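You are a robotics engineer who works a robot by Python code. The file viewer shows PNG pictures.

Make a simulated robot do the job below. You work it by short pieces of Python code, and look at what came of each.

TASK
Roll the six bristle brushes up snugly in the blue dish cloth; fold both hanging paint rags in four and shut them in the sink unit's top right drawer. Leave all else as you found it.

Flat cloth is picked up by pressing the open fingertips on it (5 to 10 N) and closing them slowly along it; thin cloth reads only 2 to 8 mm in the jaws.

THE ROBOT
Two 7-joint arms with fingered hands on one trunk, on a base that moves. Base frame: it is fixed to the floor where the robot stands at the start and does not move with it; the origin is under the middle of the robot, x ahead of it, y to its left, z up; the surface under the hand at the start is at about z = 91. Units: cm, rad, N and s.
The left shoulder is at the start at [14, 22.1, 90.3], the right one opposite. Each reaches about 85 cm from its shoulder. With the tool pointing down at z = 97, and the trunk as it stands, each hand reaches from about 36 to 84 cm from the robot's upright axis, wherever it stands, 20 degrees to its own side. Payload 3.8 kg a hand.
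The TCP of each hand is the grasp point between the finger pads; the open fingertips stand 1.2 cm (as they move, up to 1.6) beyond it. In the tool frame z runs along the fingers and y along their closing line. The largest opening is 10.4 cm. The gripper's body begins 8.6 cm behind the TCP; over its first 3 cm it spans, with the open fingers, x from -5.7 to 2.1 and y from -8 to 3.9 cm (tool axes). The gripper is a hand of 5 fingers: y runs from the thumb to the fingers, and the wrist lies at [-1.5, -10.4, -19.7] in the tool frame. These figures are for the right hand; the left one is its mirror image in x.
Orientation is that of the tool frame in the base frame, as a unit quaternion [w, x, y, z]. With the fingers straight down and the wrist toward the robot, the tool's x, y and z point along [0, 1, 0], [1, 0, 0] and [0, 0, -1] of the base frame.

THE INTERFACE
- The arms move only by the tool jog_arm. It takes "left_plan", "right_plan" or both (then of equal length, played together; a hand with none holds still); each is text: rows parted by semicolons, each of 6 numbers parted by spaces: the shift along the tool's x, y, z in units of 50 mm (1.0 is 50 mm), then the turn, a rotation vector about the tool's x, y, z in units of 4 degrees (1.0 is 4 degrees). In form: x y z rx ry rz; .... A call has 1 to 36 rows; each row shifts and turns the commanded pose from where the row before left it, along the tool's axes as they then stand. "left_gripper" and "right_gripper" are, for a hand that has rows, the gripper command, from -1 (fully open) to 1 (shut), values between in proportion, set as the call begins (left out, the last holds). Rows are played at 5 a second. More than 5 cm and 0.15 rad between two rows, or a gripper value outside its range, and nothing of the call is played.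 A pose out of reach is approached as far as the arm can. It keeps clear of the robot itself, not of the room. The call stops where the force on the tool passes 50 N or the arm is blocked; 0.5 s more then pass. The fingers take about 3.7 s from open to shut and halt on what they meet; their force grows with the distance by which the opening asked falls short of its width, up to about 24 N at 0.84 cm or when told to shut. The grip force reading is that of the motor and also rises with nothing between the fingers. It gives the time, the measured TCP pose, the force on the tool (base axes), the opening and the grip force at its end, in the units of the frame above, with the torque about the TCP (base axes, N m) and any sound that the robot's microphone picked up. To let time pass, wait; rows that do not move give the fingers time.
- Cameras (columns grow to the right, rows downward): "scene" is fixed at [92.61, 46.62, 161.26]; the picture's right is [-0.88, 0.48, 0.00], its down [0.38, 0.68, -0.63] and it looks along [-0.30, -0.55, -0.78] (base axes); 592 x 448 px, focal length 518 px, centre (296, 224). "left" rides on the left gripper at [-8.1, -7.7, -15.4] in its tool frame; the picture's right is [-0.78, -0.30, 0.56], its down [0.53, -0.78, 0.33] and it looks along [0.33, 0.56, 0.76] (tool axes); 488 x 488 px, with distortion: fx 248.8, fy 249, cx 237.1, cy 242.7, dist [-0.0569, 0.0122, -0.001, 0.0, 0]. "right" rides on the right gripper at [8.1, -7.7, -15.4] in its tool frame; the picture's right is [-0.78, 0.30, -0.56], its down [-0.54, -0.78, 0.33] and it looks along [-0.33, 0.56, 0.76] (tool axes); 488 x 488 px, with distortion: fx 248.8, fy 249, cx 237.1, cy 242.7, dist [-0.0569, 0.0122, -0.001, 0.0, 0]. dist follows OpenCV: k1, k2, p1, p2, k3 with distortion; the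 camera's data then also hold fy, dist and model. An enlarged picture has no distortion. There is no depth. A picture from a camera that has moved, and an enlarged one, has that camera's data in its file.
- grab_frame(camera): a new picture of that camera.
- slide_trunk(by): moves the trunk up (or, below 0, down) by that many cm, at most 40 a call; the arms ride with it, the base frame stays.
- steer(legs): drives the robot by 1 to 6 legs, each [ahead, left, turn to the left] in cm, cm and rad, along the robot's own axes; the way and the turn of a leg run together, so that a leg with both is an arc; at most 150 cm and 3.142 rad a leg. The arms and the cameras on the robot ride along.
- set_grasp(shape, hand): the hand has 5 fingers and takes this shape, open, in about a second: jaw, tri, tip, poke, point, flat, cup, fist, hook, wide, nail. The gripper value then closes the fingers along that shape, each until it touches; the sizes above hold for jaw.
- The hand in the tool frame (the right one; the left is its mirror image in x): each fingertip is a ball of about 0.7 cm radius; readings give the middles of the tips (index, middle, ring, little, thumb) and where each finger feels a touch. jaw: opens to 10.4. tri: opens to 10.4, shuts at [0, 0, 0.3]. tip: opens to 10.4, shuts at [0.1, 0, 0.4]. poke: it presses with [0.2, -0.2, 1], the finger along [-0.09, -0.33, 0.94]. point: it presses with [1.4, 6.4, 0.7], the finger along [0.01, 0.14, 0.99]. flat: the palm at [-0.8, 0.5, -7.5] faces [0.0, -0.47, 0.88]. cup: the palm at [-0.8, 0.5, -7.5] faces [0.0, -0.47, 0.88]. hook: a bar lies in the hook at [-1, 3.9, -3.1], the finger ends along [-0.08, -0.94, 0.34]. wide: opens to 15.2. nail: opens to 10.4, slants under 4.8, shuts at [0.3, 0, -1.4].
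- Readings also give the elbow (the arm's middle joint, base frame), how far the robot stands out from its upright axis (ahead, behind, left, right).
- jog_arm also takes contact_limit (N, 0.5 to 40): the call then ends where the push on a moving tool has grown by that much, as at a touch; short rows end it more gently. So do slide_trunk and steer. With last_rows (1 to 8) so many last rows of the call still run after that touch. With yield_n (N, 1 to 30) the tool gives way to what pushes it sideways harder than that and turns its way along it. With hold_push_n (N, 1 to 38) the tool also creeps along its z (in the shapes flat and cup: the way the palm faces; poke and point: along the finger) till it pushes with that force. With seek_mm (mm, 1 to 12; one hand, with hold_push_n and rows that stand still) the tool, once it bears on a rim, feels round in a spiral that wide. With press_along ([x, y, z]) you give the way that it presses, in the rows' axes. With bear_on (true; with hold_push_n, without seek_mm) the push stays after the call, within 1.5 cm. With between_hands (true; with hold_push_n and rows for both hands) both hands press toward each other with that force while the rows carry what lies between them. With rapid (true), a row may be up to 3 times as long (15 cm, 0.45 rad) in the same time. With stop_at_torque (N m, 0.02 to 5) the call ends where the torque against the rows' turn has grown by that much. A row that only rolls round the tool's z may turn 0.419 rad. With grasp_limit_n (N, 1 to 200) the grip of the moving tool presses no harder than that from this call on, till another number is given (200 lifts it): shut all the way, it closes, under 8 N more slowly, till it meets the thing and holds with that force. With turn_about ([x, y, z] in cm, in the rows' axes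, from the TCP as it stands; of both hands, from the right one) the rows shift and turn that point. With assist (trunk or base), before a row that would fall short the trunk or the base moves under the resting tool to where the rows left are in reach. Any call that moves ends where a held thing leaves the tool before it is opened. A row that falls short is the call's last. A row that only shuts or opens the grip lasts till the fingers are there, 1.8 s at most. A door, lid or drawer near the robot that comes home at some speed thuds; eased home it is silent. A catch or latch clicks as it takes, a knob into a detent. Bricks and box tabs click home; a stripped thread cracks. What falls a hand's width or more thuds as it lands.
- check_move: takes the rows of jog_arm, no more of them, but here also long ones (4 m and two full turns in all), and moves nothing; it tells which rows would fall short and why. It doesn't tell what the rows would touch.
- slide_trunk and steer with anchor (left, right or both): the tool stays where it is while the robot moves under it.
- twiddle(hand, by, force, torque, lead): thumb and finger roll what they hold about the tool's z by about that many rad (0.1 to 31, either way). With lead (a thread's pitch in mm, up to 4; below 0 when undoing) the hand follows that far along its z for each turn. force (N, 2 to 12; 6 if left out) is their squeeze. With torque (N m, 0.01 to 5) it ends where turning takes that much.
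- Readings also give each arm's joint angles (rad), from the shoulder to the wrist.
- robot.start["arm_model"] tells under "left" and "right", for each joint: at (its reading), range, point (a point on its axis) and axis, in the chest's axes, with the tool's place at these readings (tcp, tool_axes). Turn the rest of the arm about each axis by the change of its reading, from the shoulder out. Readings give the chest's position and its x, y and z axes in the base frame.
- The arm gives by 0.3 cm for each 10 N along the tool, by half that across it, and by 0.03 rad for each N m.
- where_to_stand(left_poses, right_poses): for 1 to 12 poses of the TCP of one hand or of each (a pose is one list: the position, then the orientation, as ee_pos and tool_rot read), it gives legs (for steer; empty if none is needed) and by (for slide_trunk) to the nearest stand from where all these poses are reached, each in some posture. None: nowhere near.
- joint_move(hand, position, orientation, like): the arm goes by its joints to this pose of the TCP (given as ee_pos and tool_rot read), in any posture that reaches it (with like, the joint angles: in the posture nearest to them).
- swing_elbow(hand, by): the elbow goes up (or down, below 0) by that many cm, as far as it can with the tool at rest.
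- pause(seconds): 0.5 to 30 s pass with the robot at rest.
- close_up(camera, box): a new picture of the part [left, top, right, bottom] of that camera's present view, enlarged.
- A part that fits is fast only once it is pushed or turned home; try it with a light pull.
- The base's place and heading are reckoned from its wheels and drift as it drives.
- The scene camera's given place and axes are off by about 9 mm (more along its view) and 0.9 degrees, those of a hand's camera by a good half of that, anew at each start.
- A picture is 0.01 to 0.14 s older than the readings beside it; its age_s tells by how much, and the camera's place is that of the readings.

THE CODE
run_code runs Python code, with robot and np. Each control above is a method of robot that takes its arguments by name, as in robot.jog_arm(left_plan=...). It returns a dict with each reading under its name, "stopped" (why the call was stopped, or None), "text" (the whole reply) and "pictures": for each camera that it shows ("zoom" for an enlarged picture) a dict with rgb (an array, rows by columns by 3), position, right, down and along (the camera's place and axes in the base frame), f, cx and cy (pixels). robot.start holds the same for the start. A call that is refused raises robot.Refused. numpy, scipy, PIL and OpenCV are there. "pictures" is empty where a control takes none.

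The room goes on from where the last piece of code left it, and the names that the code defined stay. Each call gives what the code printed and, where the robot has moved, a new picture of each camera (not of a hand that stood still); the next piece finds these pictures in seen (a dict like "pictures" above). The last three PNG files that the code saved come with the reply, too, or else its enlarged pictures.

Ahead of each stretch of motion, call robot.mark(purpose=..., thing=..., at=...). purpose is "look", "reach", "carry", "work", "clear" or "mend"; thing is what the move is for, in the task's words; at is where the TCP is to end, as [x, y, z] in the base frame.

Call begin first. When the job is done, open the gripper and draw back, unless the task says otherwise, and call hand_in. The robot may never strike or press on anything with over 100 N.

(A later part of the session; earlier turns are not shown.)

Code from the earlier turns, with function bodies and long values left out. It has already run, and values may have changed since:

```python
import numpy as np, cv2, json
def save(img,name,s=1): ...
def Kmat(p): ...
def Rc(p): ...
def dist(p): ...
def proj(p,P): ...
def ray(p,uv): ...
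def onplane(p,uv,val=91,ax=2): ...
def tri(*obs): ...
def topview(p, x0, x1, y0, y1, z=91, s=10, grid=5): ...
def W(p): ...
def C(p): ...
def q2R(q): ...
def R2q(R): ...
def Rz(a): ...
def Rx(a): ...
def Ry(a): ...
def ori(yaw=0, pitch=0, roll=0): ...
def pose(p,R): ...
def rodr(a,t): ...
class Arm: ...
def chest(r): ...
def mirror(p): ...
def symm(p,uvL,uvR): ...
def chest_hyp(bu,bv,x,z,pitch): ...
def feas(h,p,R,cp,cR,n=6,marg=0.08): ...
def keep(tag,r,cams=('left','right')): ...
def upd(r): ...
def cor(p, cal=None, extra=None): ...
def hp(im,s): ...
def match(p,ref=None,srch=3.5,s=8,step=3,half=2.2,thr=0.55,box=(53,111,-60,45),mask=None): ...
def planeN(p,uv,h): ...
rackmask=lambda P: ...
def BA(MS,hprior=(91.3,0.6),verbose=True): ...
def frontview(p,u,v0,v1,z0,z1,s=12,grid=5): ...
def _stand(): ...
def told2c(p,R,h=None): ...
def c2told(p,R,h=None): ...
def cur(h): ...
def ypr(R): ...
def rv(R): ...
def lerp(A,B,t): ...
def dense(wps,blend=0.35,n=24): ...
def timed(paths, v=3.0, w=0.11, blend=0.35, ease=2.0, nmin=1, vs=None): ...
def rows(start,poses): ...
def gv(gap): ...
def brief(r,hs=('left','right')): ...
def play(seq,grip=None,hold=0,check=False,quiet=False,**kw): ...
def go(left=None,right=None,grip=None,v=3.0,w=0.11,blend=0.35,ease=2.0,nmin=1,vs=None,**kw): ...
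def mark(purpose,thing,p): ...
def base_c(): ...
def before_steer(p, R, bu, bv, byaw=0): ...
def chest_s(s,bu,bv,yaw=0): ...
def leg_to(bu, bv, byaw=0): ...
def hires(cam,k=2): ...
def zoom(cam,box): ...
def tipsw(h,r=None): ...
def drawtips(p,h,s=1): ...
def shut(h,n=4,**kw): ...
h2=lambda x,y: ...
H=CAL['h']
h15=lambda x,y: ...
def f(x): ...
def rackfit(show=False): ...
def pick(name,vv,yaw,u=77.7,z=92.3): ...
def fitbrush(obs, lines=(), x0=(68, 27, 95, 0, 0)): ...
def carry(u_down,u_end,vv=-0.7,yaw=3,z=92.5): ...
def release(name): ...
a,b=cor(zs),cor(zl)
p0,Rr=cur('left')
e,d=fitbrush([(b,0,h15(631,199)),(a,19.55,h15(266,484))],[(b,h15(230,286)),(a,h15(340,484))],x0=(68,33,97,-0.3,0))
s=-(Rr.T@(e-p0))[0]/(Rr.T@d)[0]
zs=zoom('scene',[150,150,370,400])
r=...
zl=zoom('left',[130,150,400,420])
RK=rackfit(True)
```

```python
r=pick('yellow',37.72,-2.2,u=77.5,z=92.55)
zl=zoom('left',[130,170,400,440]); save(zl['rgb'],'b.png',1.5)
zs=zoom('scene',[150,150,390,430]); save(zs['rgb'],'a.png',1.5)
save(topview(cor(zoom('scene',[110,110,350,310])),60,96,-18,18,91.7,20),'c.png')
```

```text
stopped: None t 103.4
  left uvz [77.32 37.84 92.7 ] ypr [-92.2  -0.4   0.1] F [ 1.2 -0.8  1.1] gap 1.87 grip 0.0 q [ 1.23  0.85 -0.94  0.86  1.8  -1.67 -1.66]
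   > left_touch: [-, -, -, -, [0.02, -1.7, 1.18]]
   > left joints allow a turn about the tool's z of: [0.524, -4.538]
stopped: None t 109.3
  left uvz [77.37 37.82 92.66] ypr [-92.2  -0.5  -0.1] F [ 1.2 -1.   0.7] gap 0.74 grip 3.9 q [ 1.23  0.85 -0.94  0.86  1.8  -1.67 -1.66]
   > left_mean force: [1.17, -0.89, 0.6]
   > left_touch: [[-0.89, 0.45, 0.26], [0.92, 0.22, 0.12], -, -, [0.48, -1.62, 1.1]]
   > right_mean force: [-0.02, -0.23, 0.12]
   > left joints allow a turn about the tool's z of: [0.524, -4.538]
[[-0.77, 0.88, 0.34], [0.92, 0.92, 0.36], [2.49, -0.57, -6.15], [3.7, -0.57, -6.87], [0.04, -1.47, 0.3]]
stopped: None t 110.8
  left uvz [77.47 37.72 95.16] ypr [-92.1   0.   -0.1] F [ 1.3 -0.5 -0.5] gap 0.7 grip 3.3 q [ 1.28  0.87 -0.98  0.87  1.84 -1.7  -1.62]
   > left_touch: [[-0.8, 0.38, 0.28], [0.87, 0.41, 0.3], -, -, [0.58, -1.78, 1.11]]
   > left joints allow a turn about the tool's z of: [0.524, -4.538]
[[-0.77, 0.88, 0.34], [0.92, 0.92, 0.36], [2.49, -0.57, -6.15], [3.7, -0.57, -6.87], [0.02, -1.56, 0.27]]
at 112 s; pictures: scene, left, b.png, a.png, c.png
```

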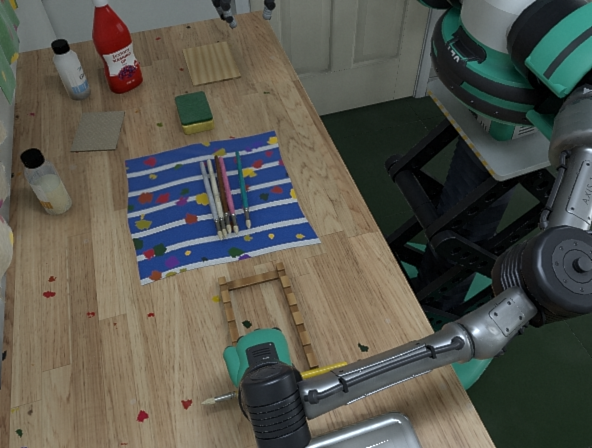

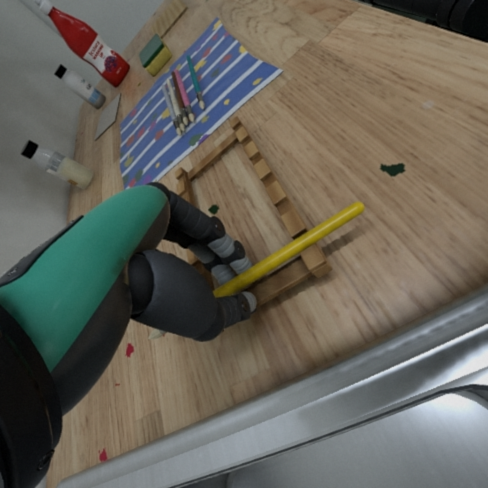

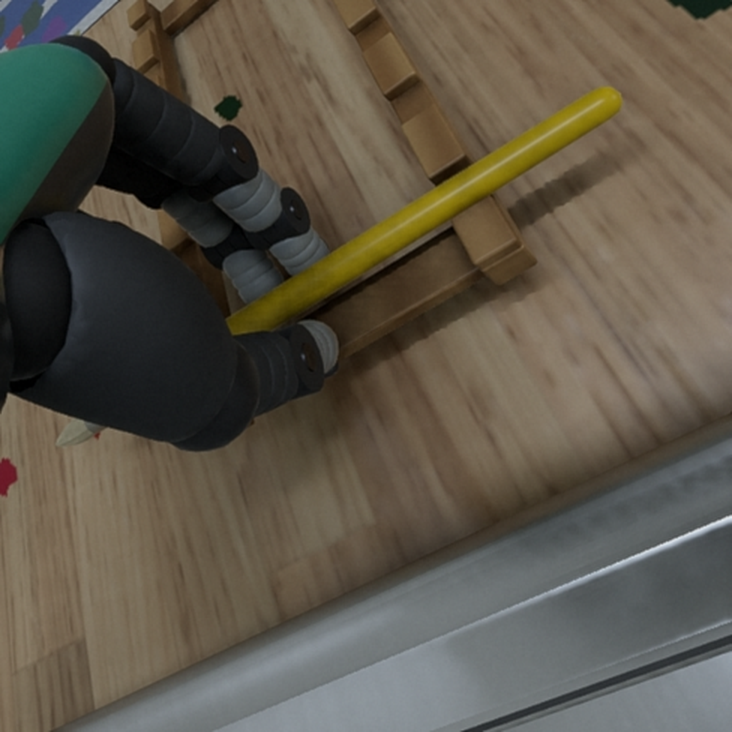

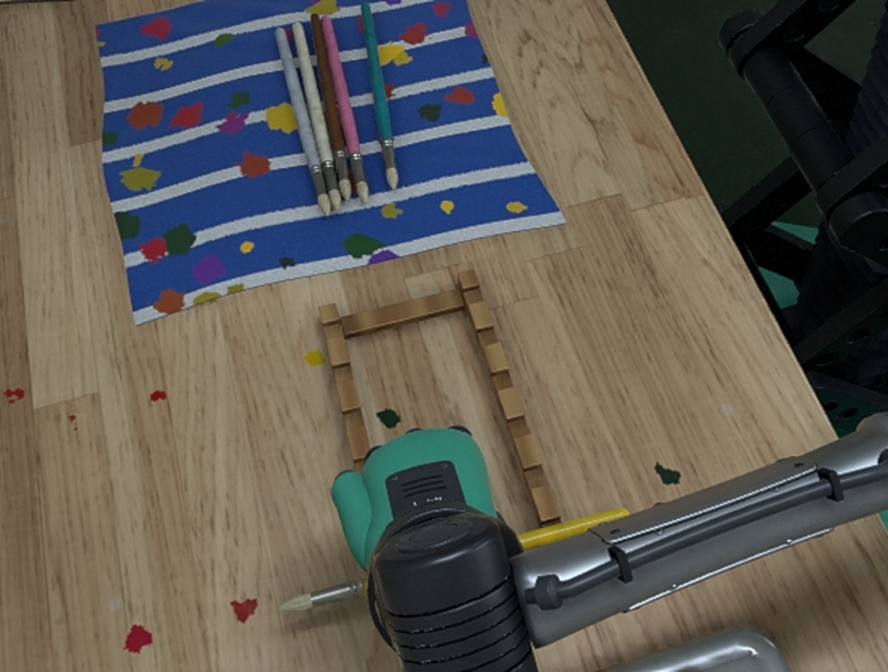

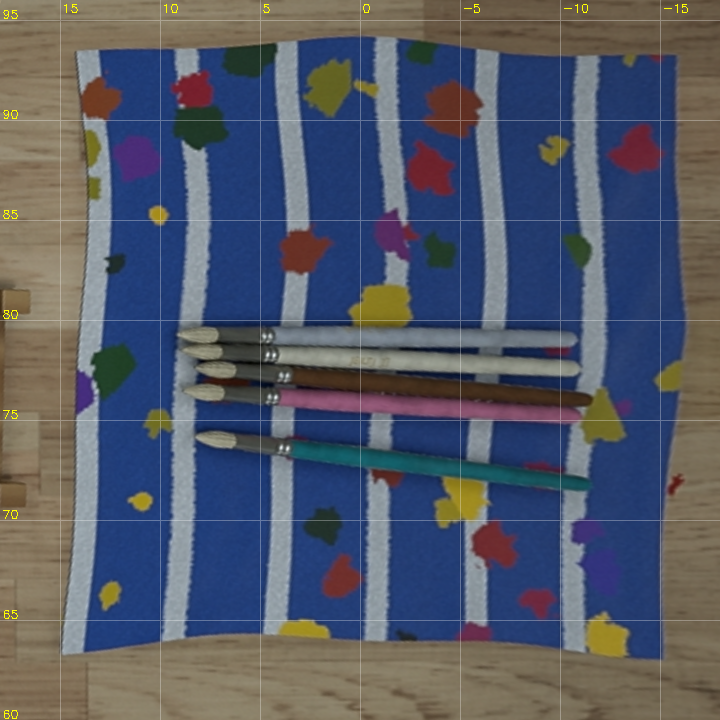

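```python
p0,Rr=cur('left')
mark('mend','brush rack',[77.4,37.8,92.75])
r=go(left=[([77.42,37.8,92.75],Rr)],v=0.6,ease=1.5)
r=play({'left':[cur('left')]*3},grip={'left':1.9}); print(r['left_fingertips'])
zl=zoom('left',[130,170,400,440]); save(zl['rgb'],'b.png',1.5)
zs=zoom('scene',[150,200,390,430]); save(topview(cor(zs),64,90,15,42,H+1.6,25),'a.png')
save(topview(cor(zl),64,90,25,45,H+1.4,25),'c.png')
```

```text
stopped: None t 113.5
  left uvz [77.42 37.79 92.74] ypr [-92.1  -0.1  -0.1] F [ 1.  -0.8  0.2] gap 0.72 grip 4.0 q [ 1.25  0.85 -0.98  0.84  1.83 -1.66 -1.66]
   > left_touch: [[-0.82, 0.27, 0.32], [0.92, 0.35, 0.17], -, -, [0.58, -1.71, 1.14]]
   > left joints allow a turn about the tool's z of: [0.349, -4.538]
stopped: None t 115.2
  left uvz [77.41 37.79 92.77] ypr [-92.1   0.   -0.1] F [ 1.2 -0.6  0.7] gap 1.8 grip 0.1 q [ 1.25  0.85 -0.98  0.84  1.83 -1.66 -1.66]
   > left_mean force: [1.18, -0.92, 0.64]
   > right_mean force: [0.01, -0.23, -0.02]
   > left joints allow a turn about the tool's z of: [0.349, -4.538]
[[-0.89, 1.57, 0.36], [0.79, 1.72, 0.4], [2.45, -0.72, -5.63], [3.64, -0.76, -6.23], [0.03, -1.83, 0.37]]
at 115 s; pictures: scene, left, b.png, a.png, c.png
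```

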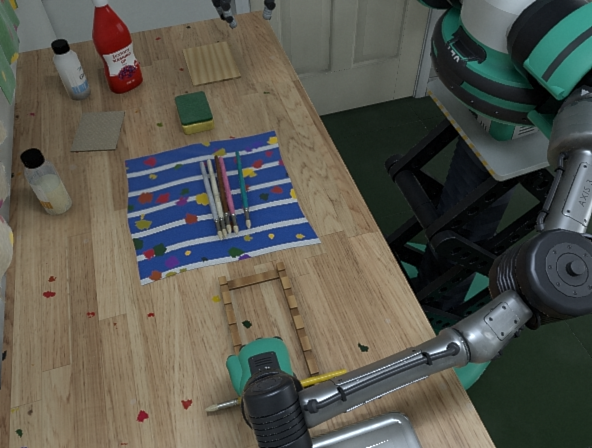

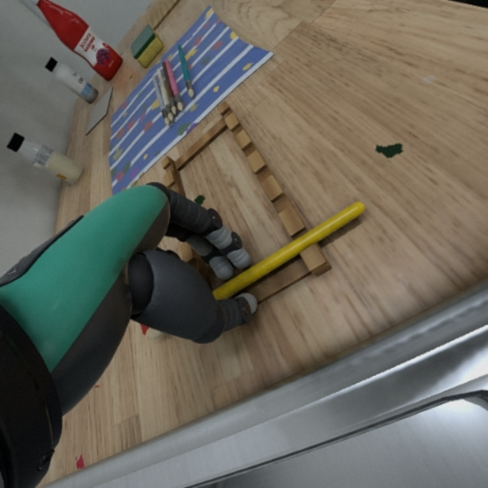

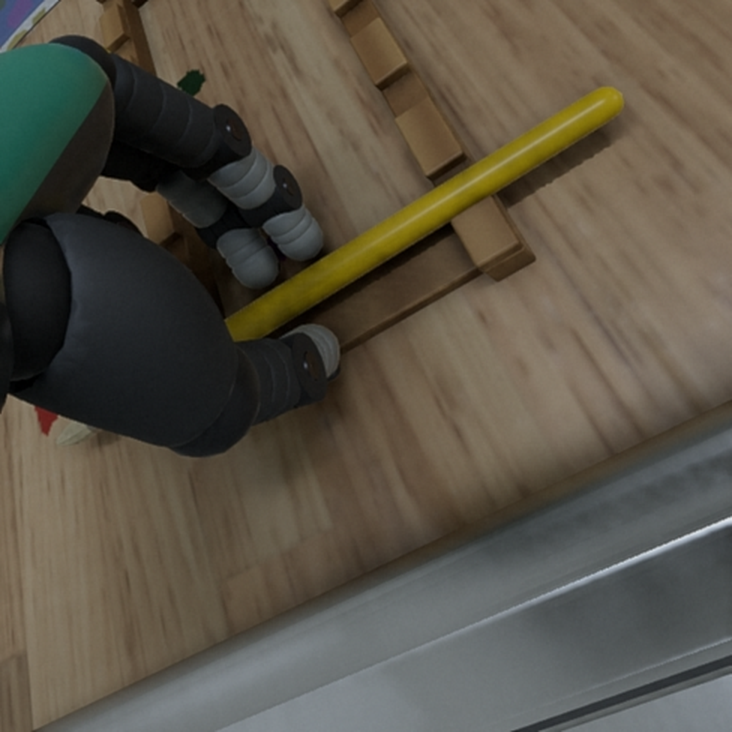

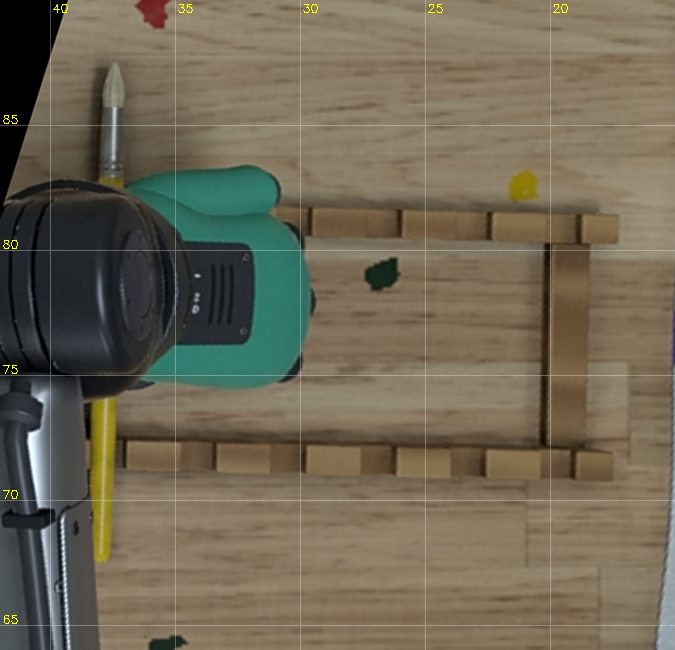

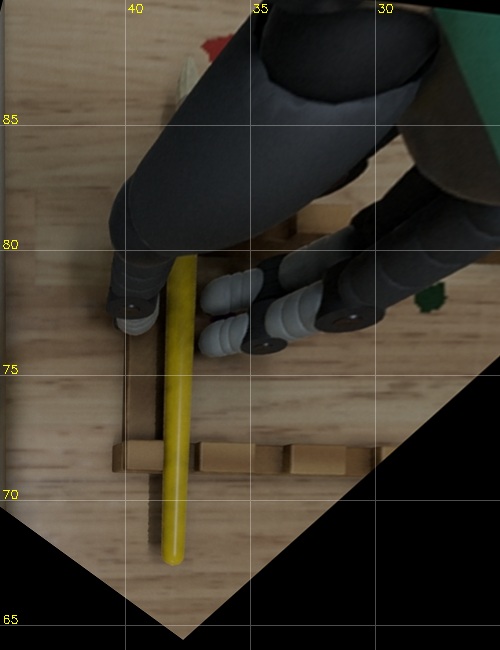

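```python
g=np.array([77.5,37.8,92.6]); Rg=ori(-91.8,-15)
mark('mend','yellow bristle brush',g)
r=go(left=[(g,Rg)],v=0.6,w=0.07,ease=1.5,hold=1); print(r['left_fingertips'])
r=shut('left',grasp_limit_n=4)
zl=zoom('left',[130,170,400,440]); save(zl['rgb'],'b.png',1.5)
```

```text
stopped: None t 116.8
  left uvz [77.55 37.76 92.66] ypr [-91.8 -15.    0.2] F [ 1.1 -1.4  3.1] gap 1.82 grip 0.2 q [ 1.26  0.89 -1.05  1.06  1.64 -1.6  -1.49]
   > left_touch: [[-0.51, 1.76, 1.18], -, -, -, -]
   > left joints allow a turn about the tool's z of: [1.047, -4.189]
[[-0.89, 1.57, 0.36], [0.79, 1.72, 0.4], [2.45, -0.72, -5.63], [3.64, -0.76, -6.23], [0.03, -1.83, 0.37]]
stopped: None t 118.5
  left uvz [77.55 37.74 92.6 ] ypr [-91.7 -14.9   0.1] F [ 1.4 -1.7  1.8] gap 0.0 grip 4.4 q [ 1.26  0.89 -1.05  1.06  1.64 -1.59 -1.49]
   > left_mean force: [1.04, -1.34, 1.69]
   > left_touch: [[-0.68, 0.46, -0.93], -, -, -, -]
   > right_mean force: [0.04, -0.31, -0.02]
   > left joints allow a turn about the tool's z of: [1.047, -4.189]
[[-0.94, 0.28, 0.44], [0.84, 0.29, 0.42], [2.33, -0.56, -6.01], [3.53, -0.73, -6.72], [-0.04, -0.48, 0.32]]
at 118 s; pictures: scene, left, b.png
```

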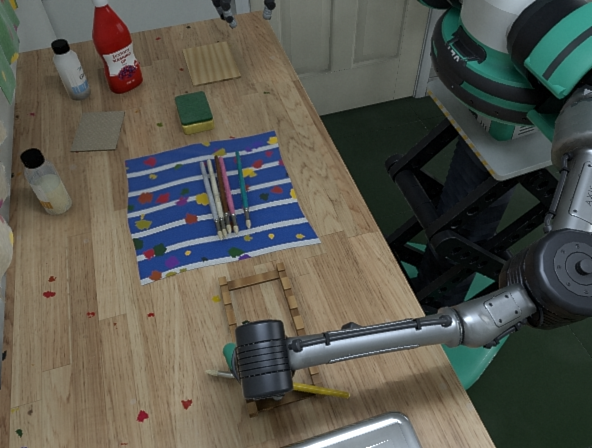

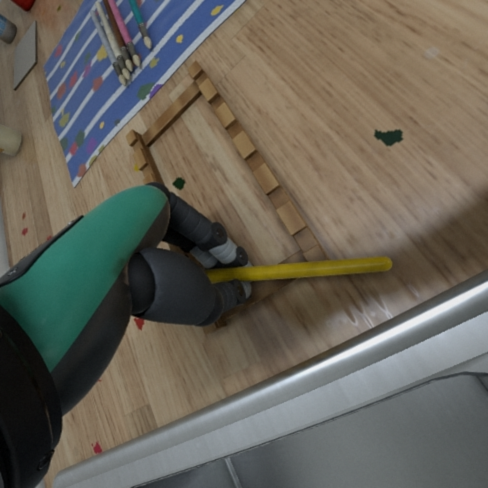

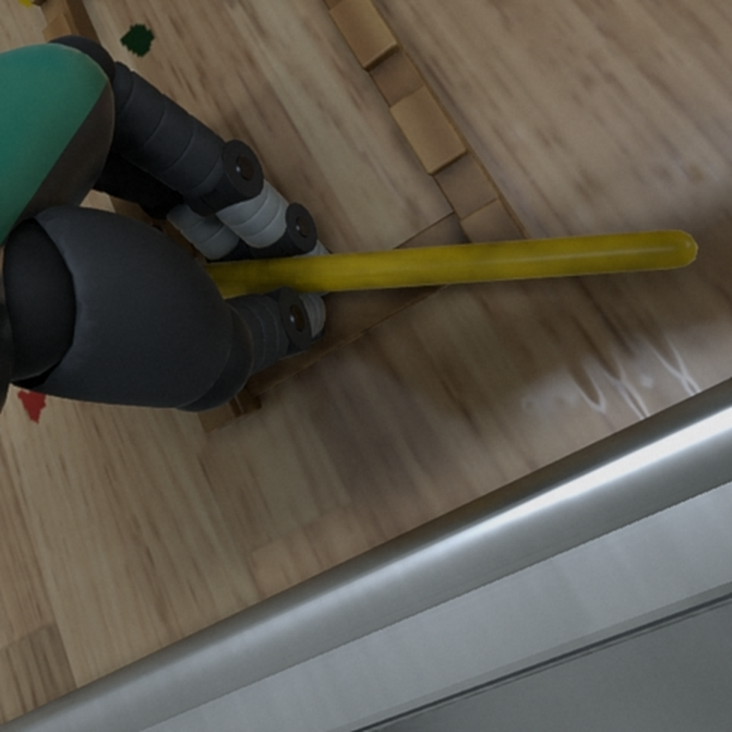

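```python
mark('carry','yellow bristle brush',[72.2,-1,92.5])
r=go(left=[(g+[0,-0.5,2.8],ori(-90,-3))],v=0.7,w=0.06,ease=1.5); print(r['left_fingertips'])
zl=zoom('left',[130,170,400,440]); save(zl['rgb'],'b.png',1.5)
zs=zoom('scene',[150,150,390,430]); save(zs['rgb'],'a.png',1.5)
```

```text
stopped: None t 120.1
  left uvz [77.49 37.39 95.39] ypr [-90.   -2.9  -0.3] F [ 1.1 -0.4  0.4] gap 0.0 grip 4.0 q [ 1.27  0.88 -0.96  0.95  1.79 -1.67 -1.54]
   > left_touch: [[-0.68, 0.52, -0.94], -, -, -, -]
   > left joints allow a turn about the tool's z of: [0.524, -4.538]
[[-0.94, 0.28, 0.44], [0.84, 0.29, 0.42], [2.47, -0.6, -6.15], [3.6, -0.65, -6.8], [-0.04, -0.48, 0.32]]
at 120 s; pictures: scene, left, b.png, a.png
```

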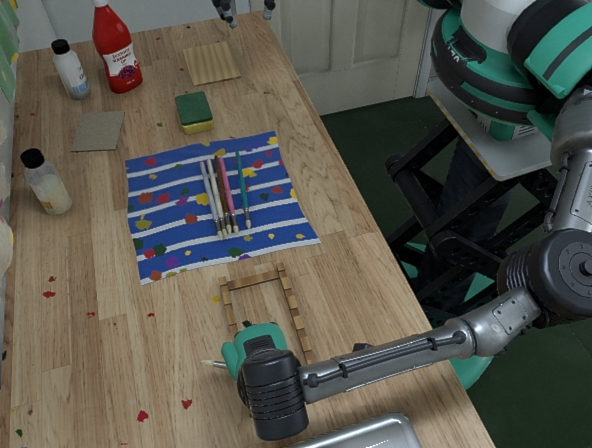

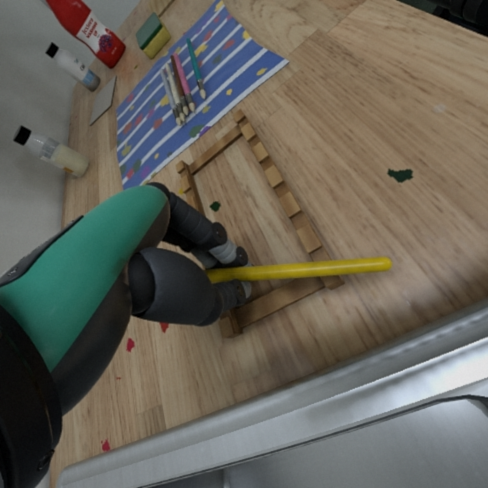

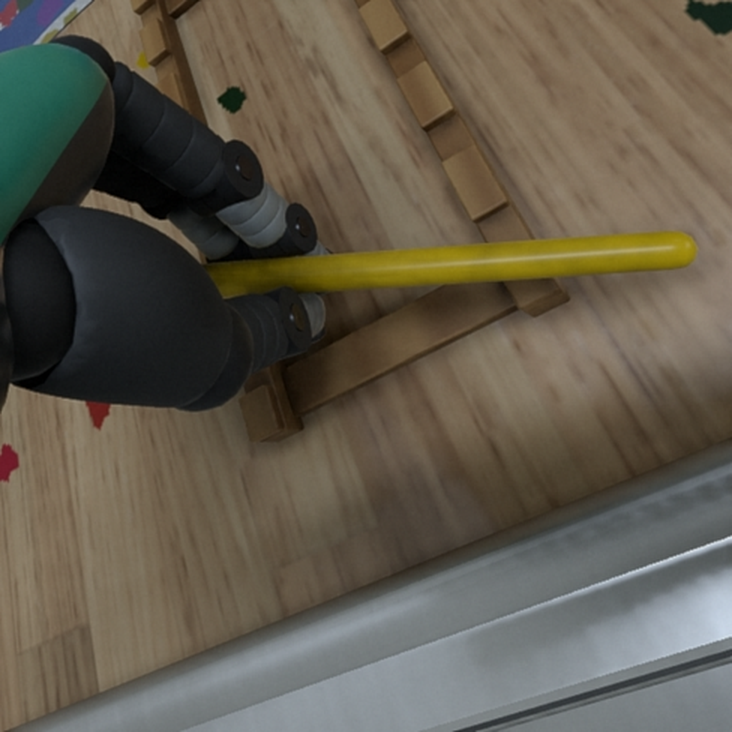

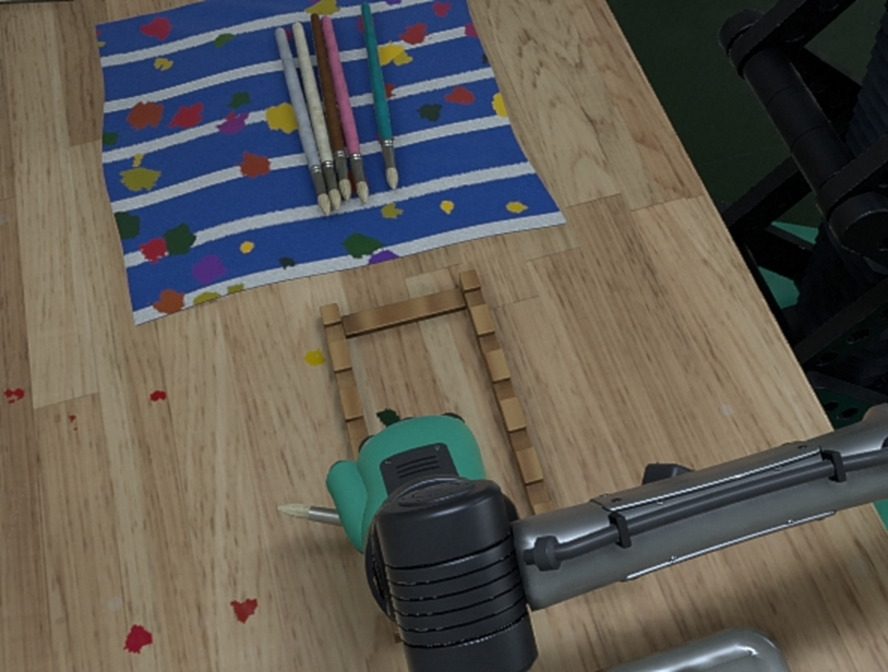

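```python
r=carry(70.6,72.25,vv=-1.3,yaw=13,z=92.55)
if not r['stopped']:
    r=release('yellow')
zl=zoom('left',[130,150,400,420]); save(zl['rgb'],'b.png',1.5)
save(topview(cor(zoom('scene',[110,110,350,310])),60,96,-18,18,91.7,20),'c.png')
```

```text
stopped: None t 126.0
  left uvz [72.34 -1.27 92.51] ypr [12.8  0.3  0.2] F [-0.4  0.  -0.6] gap 0.0 grip 4.0 q [ 1.18  0.34 -1.3   1.8   0.48 -1.73  1.47]
   > left_touch: [[-0.65, 0.45, -1.06], -, -, -, -]
   > left joints allow a turn about the tool's z of: [4.014, -1.745]
[[-0.89, 1.06, 0.36], [0.72, 1.05, 0.5], [2.51, -0.55, -6.04], [3.7, -0.76, -6.64], [-0.05, -1.06, 0.34]]
stopped: None t 128.4
  left uvz [72.32 -1.3  92.5 ] ypr [12.8  0.3  0.2] F [-0.5 -0.1 -0.1] gap 1.61 grip 0.1 q [ 1.17  0.34 -1.3   1.8   0.48 -1.73  1.47]
   > left_touch: [[-1.35, 2.03, 0.68], -, -, -, -]
   > left joints allow a turn about the tool's z of: [4.014, -1.745]
[[-0.91, 1.53, 0.45], [0.75, 1.46, 0.4], [2.5, -0.77, -5.56], [3.58, -0.74, -6.32], [0.0, -1.65, 0.23]]
at 129 s; pictures: scene, left, b.png, c.png
```

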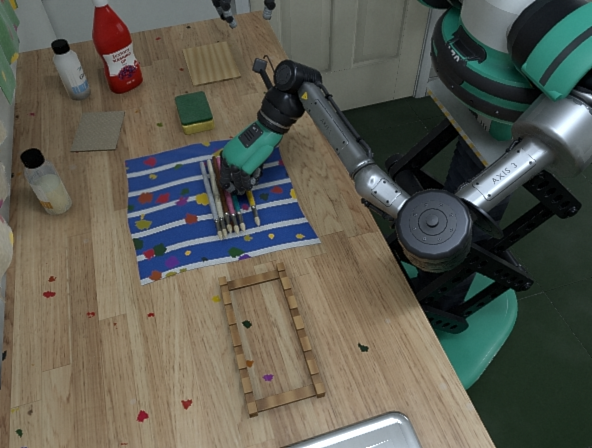

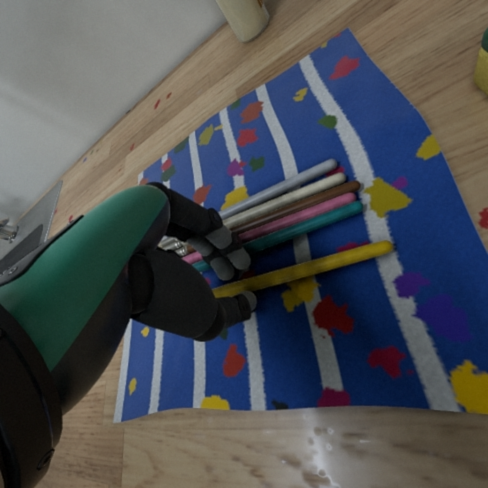

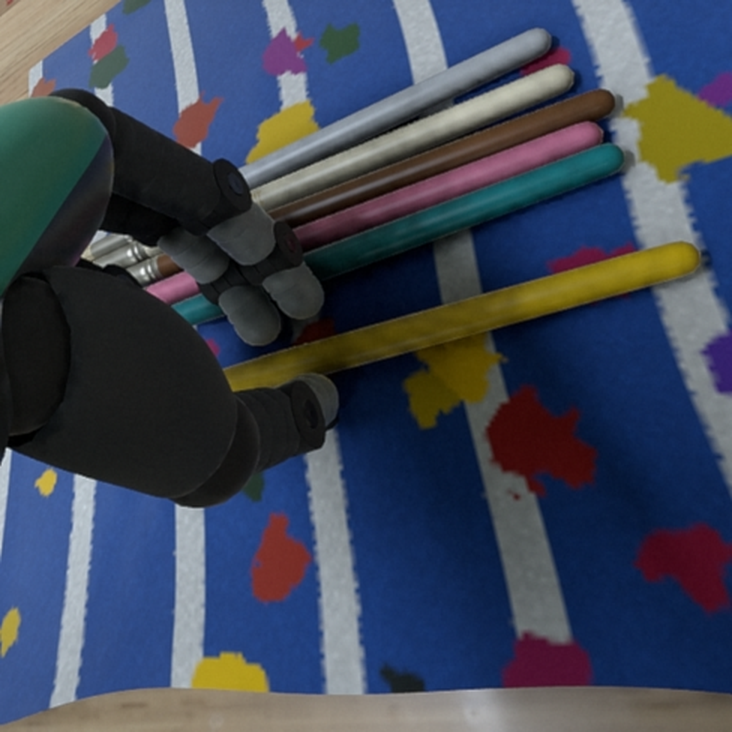

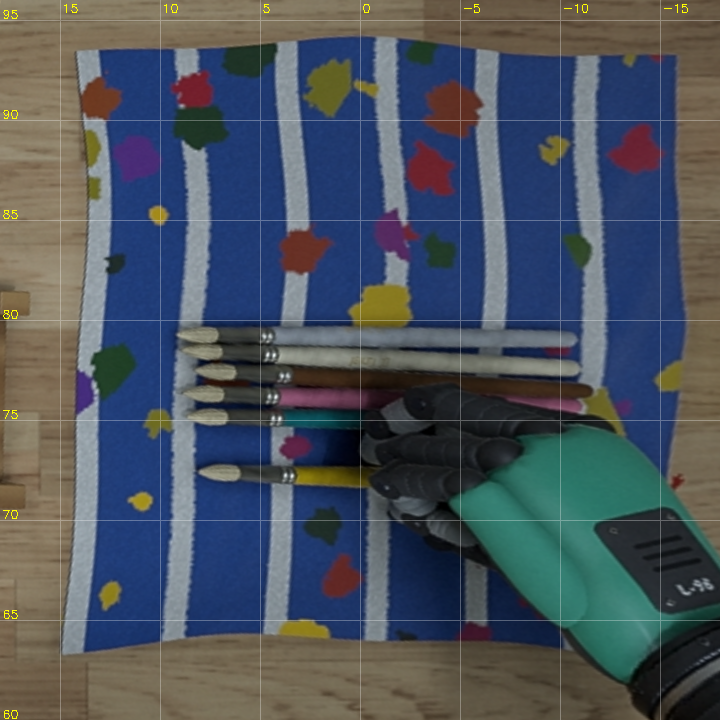

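```python
p0,Rr=cur('left')
mark('clear','yellow bristle brush',p0+[0,0,3.5])
r=go(left=[(p0+[0,0,2],Rr),(p0+[-1,1.5,3.8],ori(10))],v=1.2,ease=1.5,quiet=True)
r=upd(robot.set_grasp(shape='jaw',hand='left'))
pl=np.array([66.3,11.0,93.6]); pr=np.array([65.8,-12.4,93.6])
mark('reach','near edge of the blue dish cloth',pl)
kw=dict(left=[(pl+[0.5,-0.5,2.8],ori(0)),(pl,ori(0))],right=[(pr+[0,-0.8,3.5],ori(0)),(pr,ori(0))],vs=[2.0,0.9])
c=go(check=True,**kw)
if 'every row' in c['text']:
    r=go(grip={'left':2.8,'right':2.8},nmin=15,**kw); print(r['left_fingertips'],r['right_fingertips'])
    zl=zoom('left',[130,170,400,440]); save(drawtips(zl,'left'),'a.png',1.5)
    zr=zoom('right',[90,170,360,440]); save(drawtips(zr,'right'),'b.png',1.5)
```

```text
check 16 rows: every row is in reach
left fingertips at the last pose, as now bent (base frame): [[72.7, -4.2, 93.3], [73.1, -2.5, 93.2], [73.0, -0.9, 93.5], [73.3, 0.7, 95.3], [61.5, -1.3, 93.4]]
right fingertips at the last pose, as now bent (base frame): [[65.3, -25.3, 93.2], [65.0, -27.0, 93.2], [64.8, -28.6, 93.6], [64.6, -30.2, 94.8], [58.8, -24.6, 93.3]]
stopped: None t 135.1
  left uvz [66.33 10.95 93.54] ypr [ 0.2 -0.   0. ] F [0.1 0.1 0.1] gap 2.64 grip 0.1 q [ 1.06  0.89 -1.2   2.28  0.6  -1.53  1.26]
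  right uvz [ 65.79 -12.41  93.56] ypr [ 0.2  0.  -0.2] F [ 0.5 -0.3  0. ] gap 2.83 grip 0.0 q [ 1.47  0.99 -1.62  2.32 -2.42  1.37 -1.72]
   > left joints allow a turn about the tool's z of: [4.189, -1.571]
   > right joints allow a turn about the tool's z of: [5.061, -0.873]
[[-0.55, 2.14, 0.36], [1.06, 2.15, 0.39], [2.67, 2.17, 0.03], [4.31, 2.42, -1.18], [-0.01, -2.18, 0.24]] [[0.55, 2.03, 0.39], [-1.1, 2.04, 0.41], [-2.7, 2.07, -0.06], [-4.33, 2.43, -1.2], [0.04, -2.12, 0.31]]
at 135 s; pictures: scene, right, left, a.png, b.png
```

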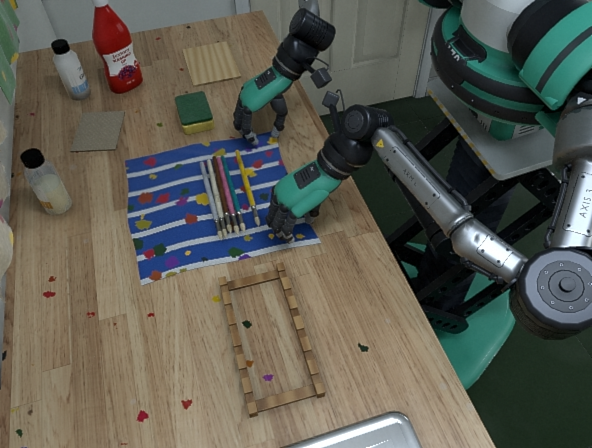

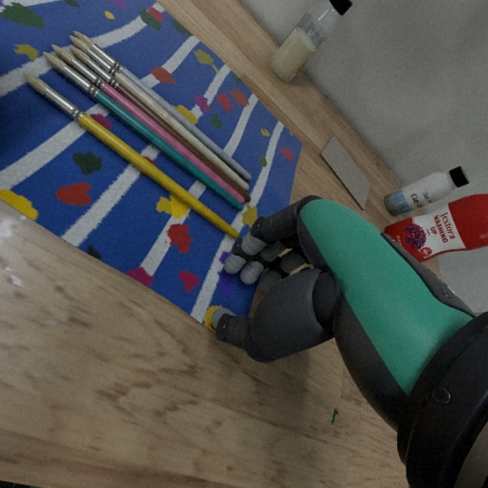

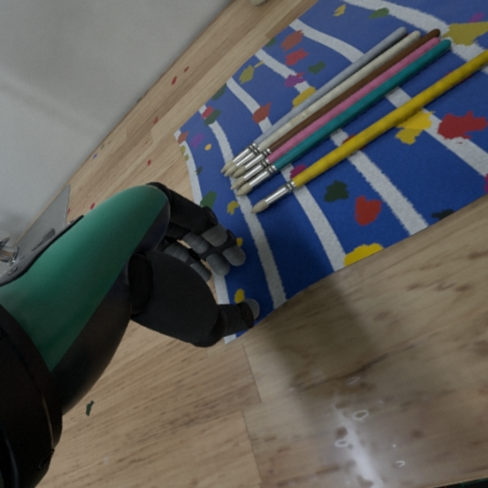

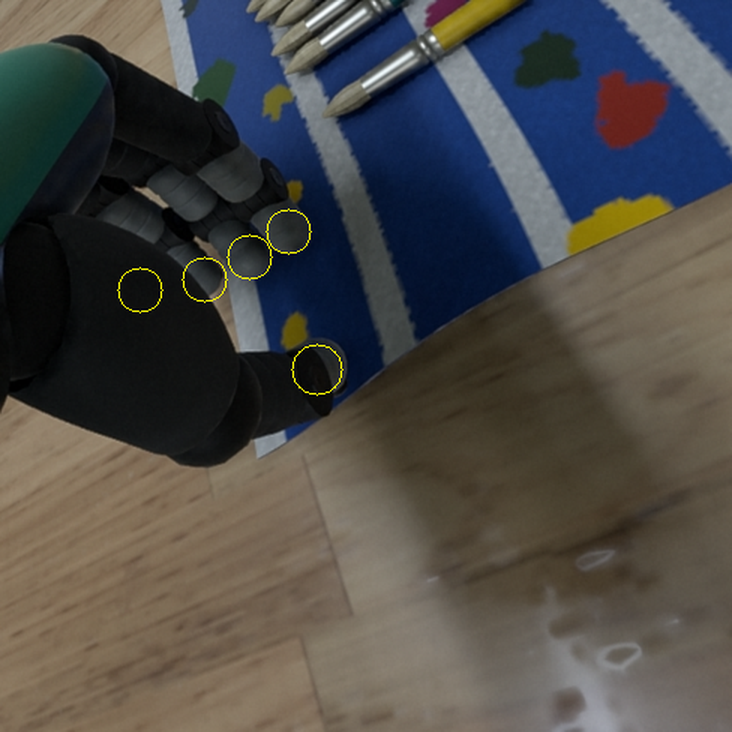

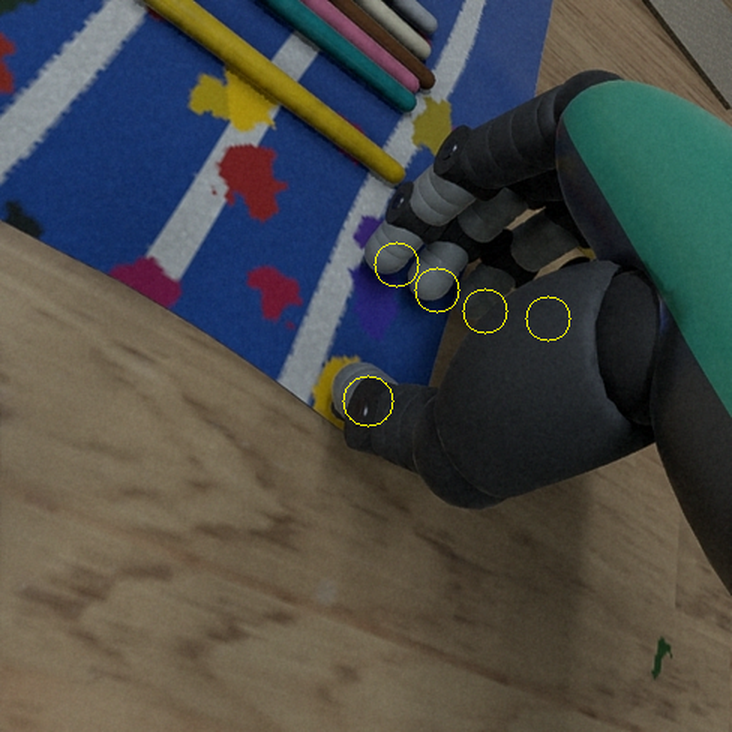

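```python
def zrows(n): return ';'.join(['0 0 0 0 0 0']*n)
def jog(hs,plan,grip=None,**kw):
    a={h+'_plan':(plan[h] if isinstance(plan,dict) else plan) for h in hs}
    if grip is not None:
        for h in hs: a[h+'_gripper']=gv(grip)
    r=upd(robot.jog_arm(**a,**kw)); brief(r,hs); return r
B=('left','right')
mark('work','near edge of the blue dish cloth',[66.3,11,92.2])
r=jog(B,'0 0 0.08 0 0 0;0 0 0.08 0 0 0;0 0 0.05 0 0 0;'+zrows(3),hold_push_n=6)
print(r['left_fingertips'],r['right_fingertips'])
```

```text
stopped: None t 136.7
  left uvz [66.34 10.97 92.25] ypr [0.2 0.2 0. ] F [ 0.3 -0.3  5. ] gap 2.81 grip 0.1 q [ 1.03  0.89 -1.22  2.27  0.56 -1.51  1.27]
  right uvz [ 65.78 -12.35  92.39] ypr [ 0.2  0.1 -0.1] F [ 0.3 -0.   7. ] gap 2.69 grip 0.0 q [ 1.45  0.99 -1.63  2.31 -2.46  1.35 -1.71]
   > left_mean force: [0.07, 0.15, 8.0]
   > right_mean force: [0.27, -0.8, 9.04]
   > left joints allow a turn about the tool's z of: [4.189, -1.571]
   > right joints allow a turn about the tool's z of: [5.061, -0.873]
[[-0.55, 2.14, 0.36], [1.06, 2.15, 0.39], [2.67, 2.17, 0.03], [4.31, 2.42, -1.18], [-0.01, -2.18, 0.24]] [[0.55, 2.03, 0.39], [-1.1, 2.04, 0.41], [-2.7, 2.07, -0.06], [-4.33, 2.43, -1.2], [-0.03, -2.12, 0.36]]
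at 137 s; pictures: scene, right, left
```

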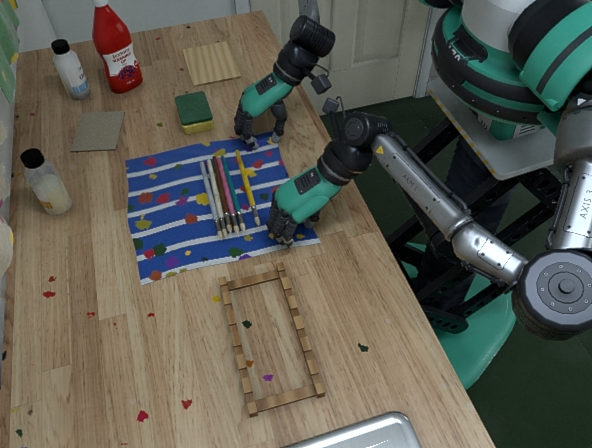

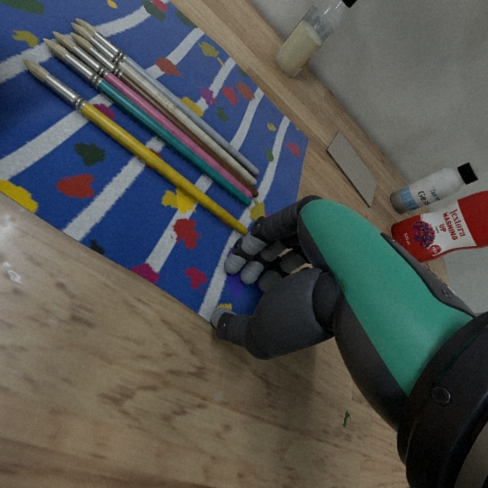

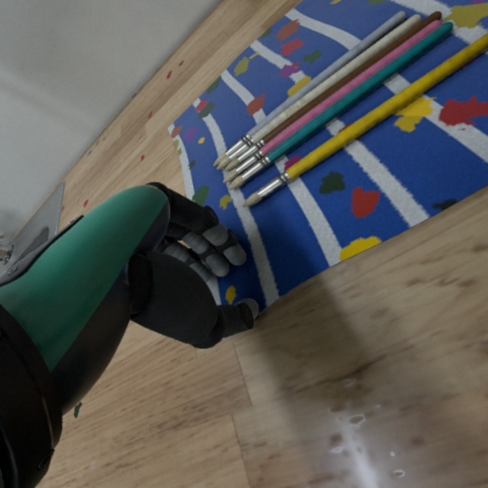

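```python
r=jog(B,zrows(8),grip=0,hold_push_n=6,grasp_limit_n=7.8)
print(r['left_fingertips'],r['right_fingertips'])
zl=zoom('left',[130,170,400,440]); save(zl['rgb'],'a.png',1.5)
zr=zoom('right',[90,170,360,440]); save(zr['rgb'],'b.png',1.5)
zs=zoom('scene',[170,90,370,290]); save(zs['rgb'],'c.png',1.5)
```

```text
stopped: None t 138.8
  left uvz [66.3  10.98 92.33] ypr [ 0.2  0.1 -0.1] F [-1.  -0.7  6.1] gap 0.0 grip 7.6 q [ 1.03  0.89 -1.21  2.27  0.57 -1.51  1.27]
  right uvz [ 65.72 -12.3   92.42] ypr [0.3 0.2 0. ] F [-0.4  0.4  6. ] gap 0.0 grip 8.0 q [ 1.45  0.99 -1.63  2.31 -2.46  1.35 -1.71]
   > left_mean force: [-0.97, -0.13, 6.55]
   > right_mean force: [-0.09, 0.1, 6.22]
   > left joints allow a turn about the tool's z of: [4.189, -1.571]
   > right joints allow a turn about the tool's z of: [5.061, -0.873]
[[-0.64, 0.27, 0.39], [1.25, 0.1, 0.46], [2.71, -0.05, 0.04], [4.3, 0.16, -1.28], [-0.1, -0.73, 0.41]] [[0.62, 0.54, 0.53], [-1.16, 0.33, 0.48], [-2.64, -0.03, 0.17], [-4.27, 0.23, -1.19], [-0.01, -0.78, 0.32]]
at 139 s; pictures: scene, right, left, a.png, b.png, c.png
```

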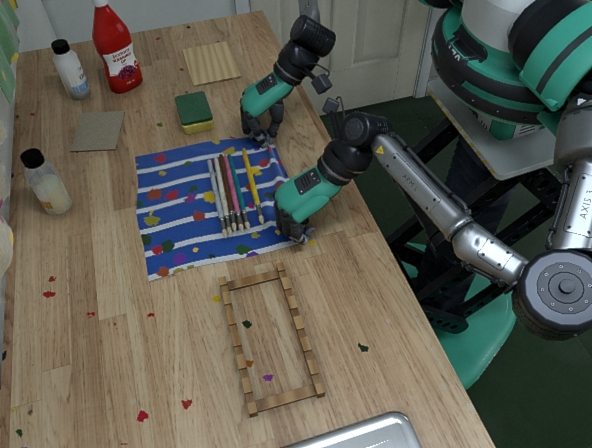

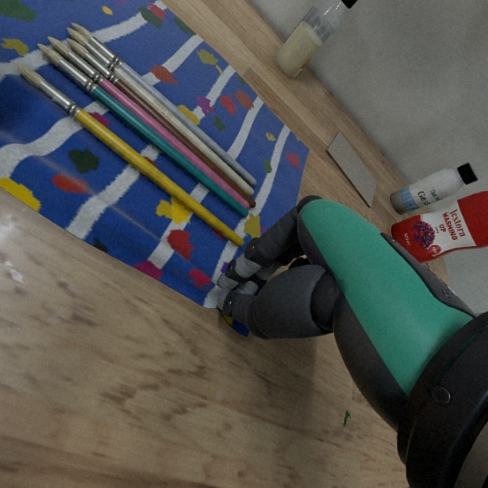

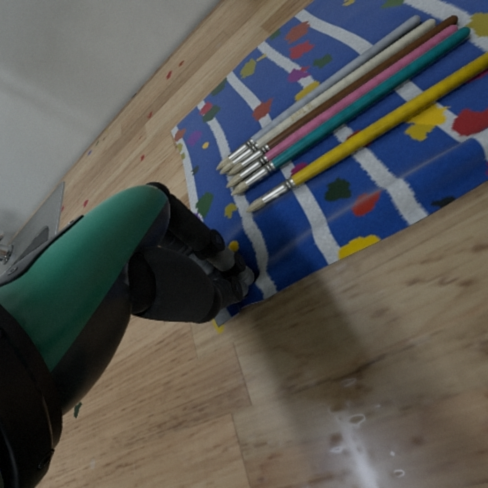

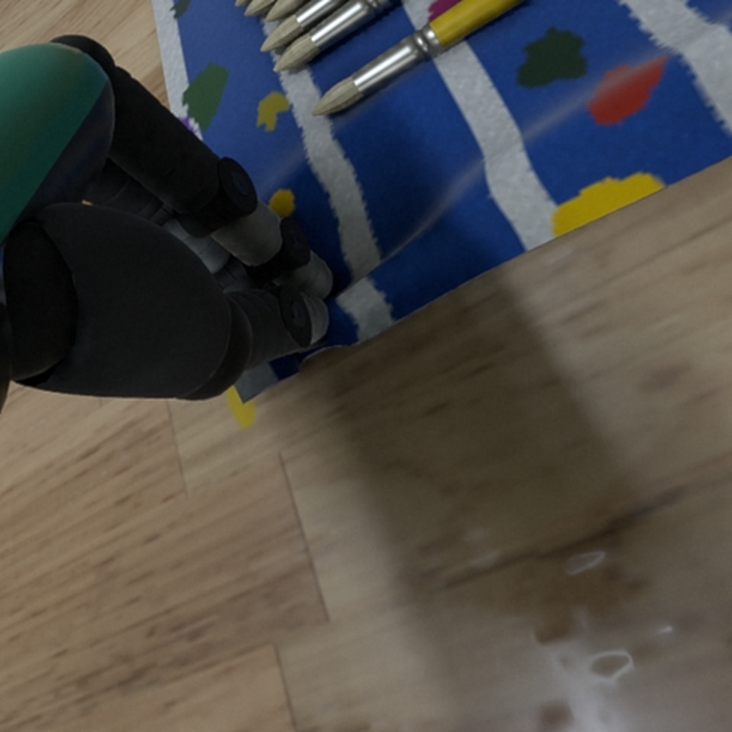

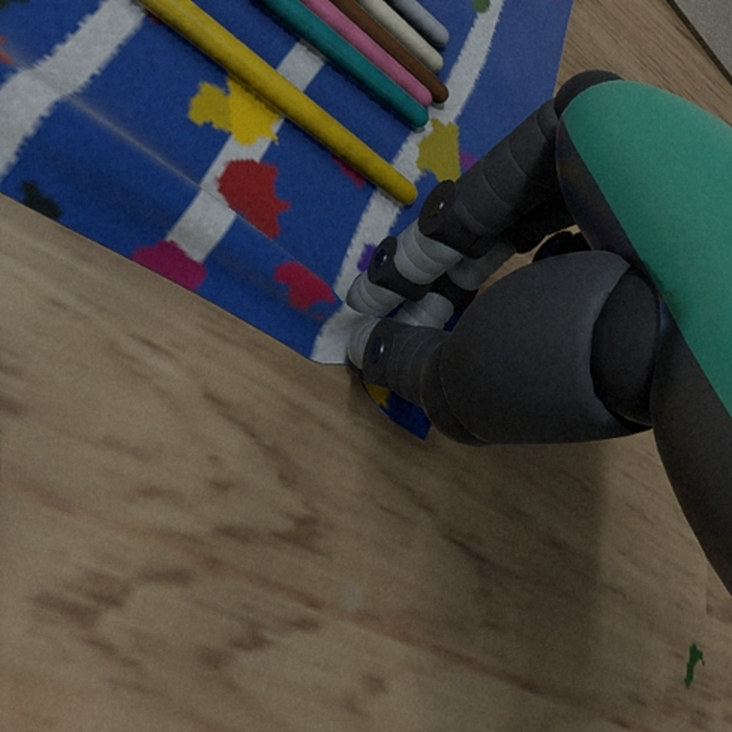

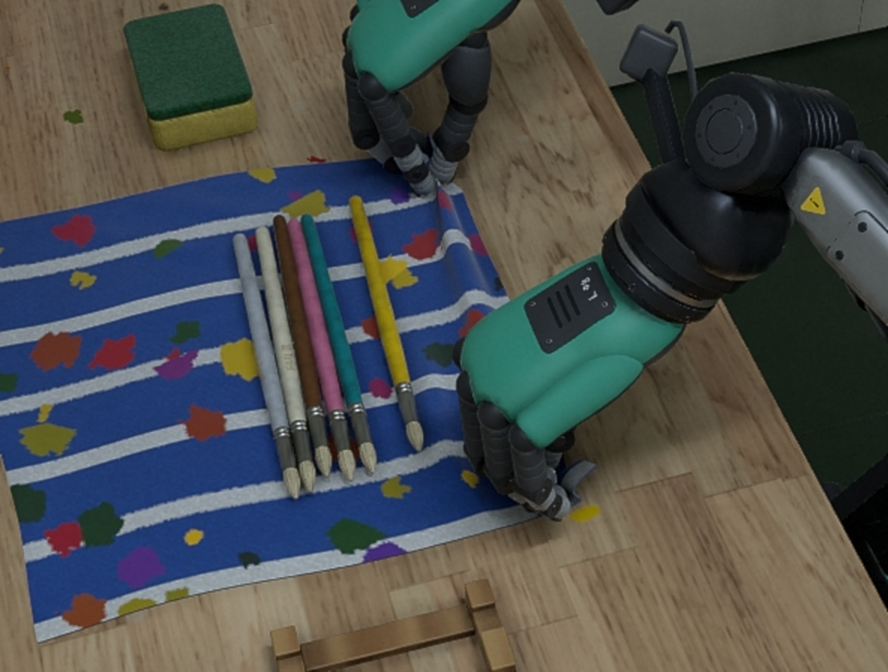

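```python
def tv(name='c.png',z=91.7,box=(58,96,-20,18),px=(110,100,360,310)):
    zs=zoom('scene',px); save(topview(cor(zs),*box,z,20),name); return zs
zs=tv()
def both(seq,vl=11.0,vr=-12.35):
    return dict(left=[([u,vl,z],ori(0,a)) for u,z,a in seq],right=[([u-0.4,vr,z+0.05],ori(0,a)) for u,z,a in seq])
c=go(check=True,**both([(66.6,94.5,0),(69,97.5,-10),(73,97.5,-25),(76,95,-40),(80,93.5,-40)]))
```

```text
check 11 rows: every row is in reach
left fingertips at the last pose, as now bent (base frame): [[80.5, -5.8, 92.8], [80.6, -4.1, 92.9], [81.1, -2.5, 93.2], [82.5, -1.2, 94.1], [80.3, -4.9, 93.2]]
right fingertips at the last pose, as now bent (base frame): [[75.8, -27.6, 92.6], [75.4, -29.2, 92.8], [75.0, -30.8, 93.2], [75.7, -32.5, 94.1], [74.8, -27.9, 93.5]]
at 139 s; pictures: scene, c.png
```

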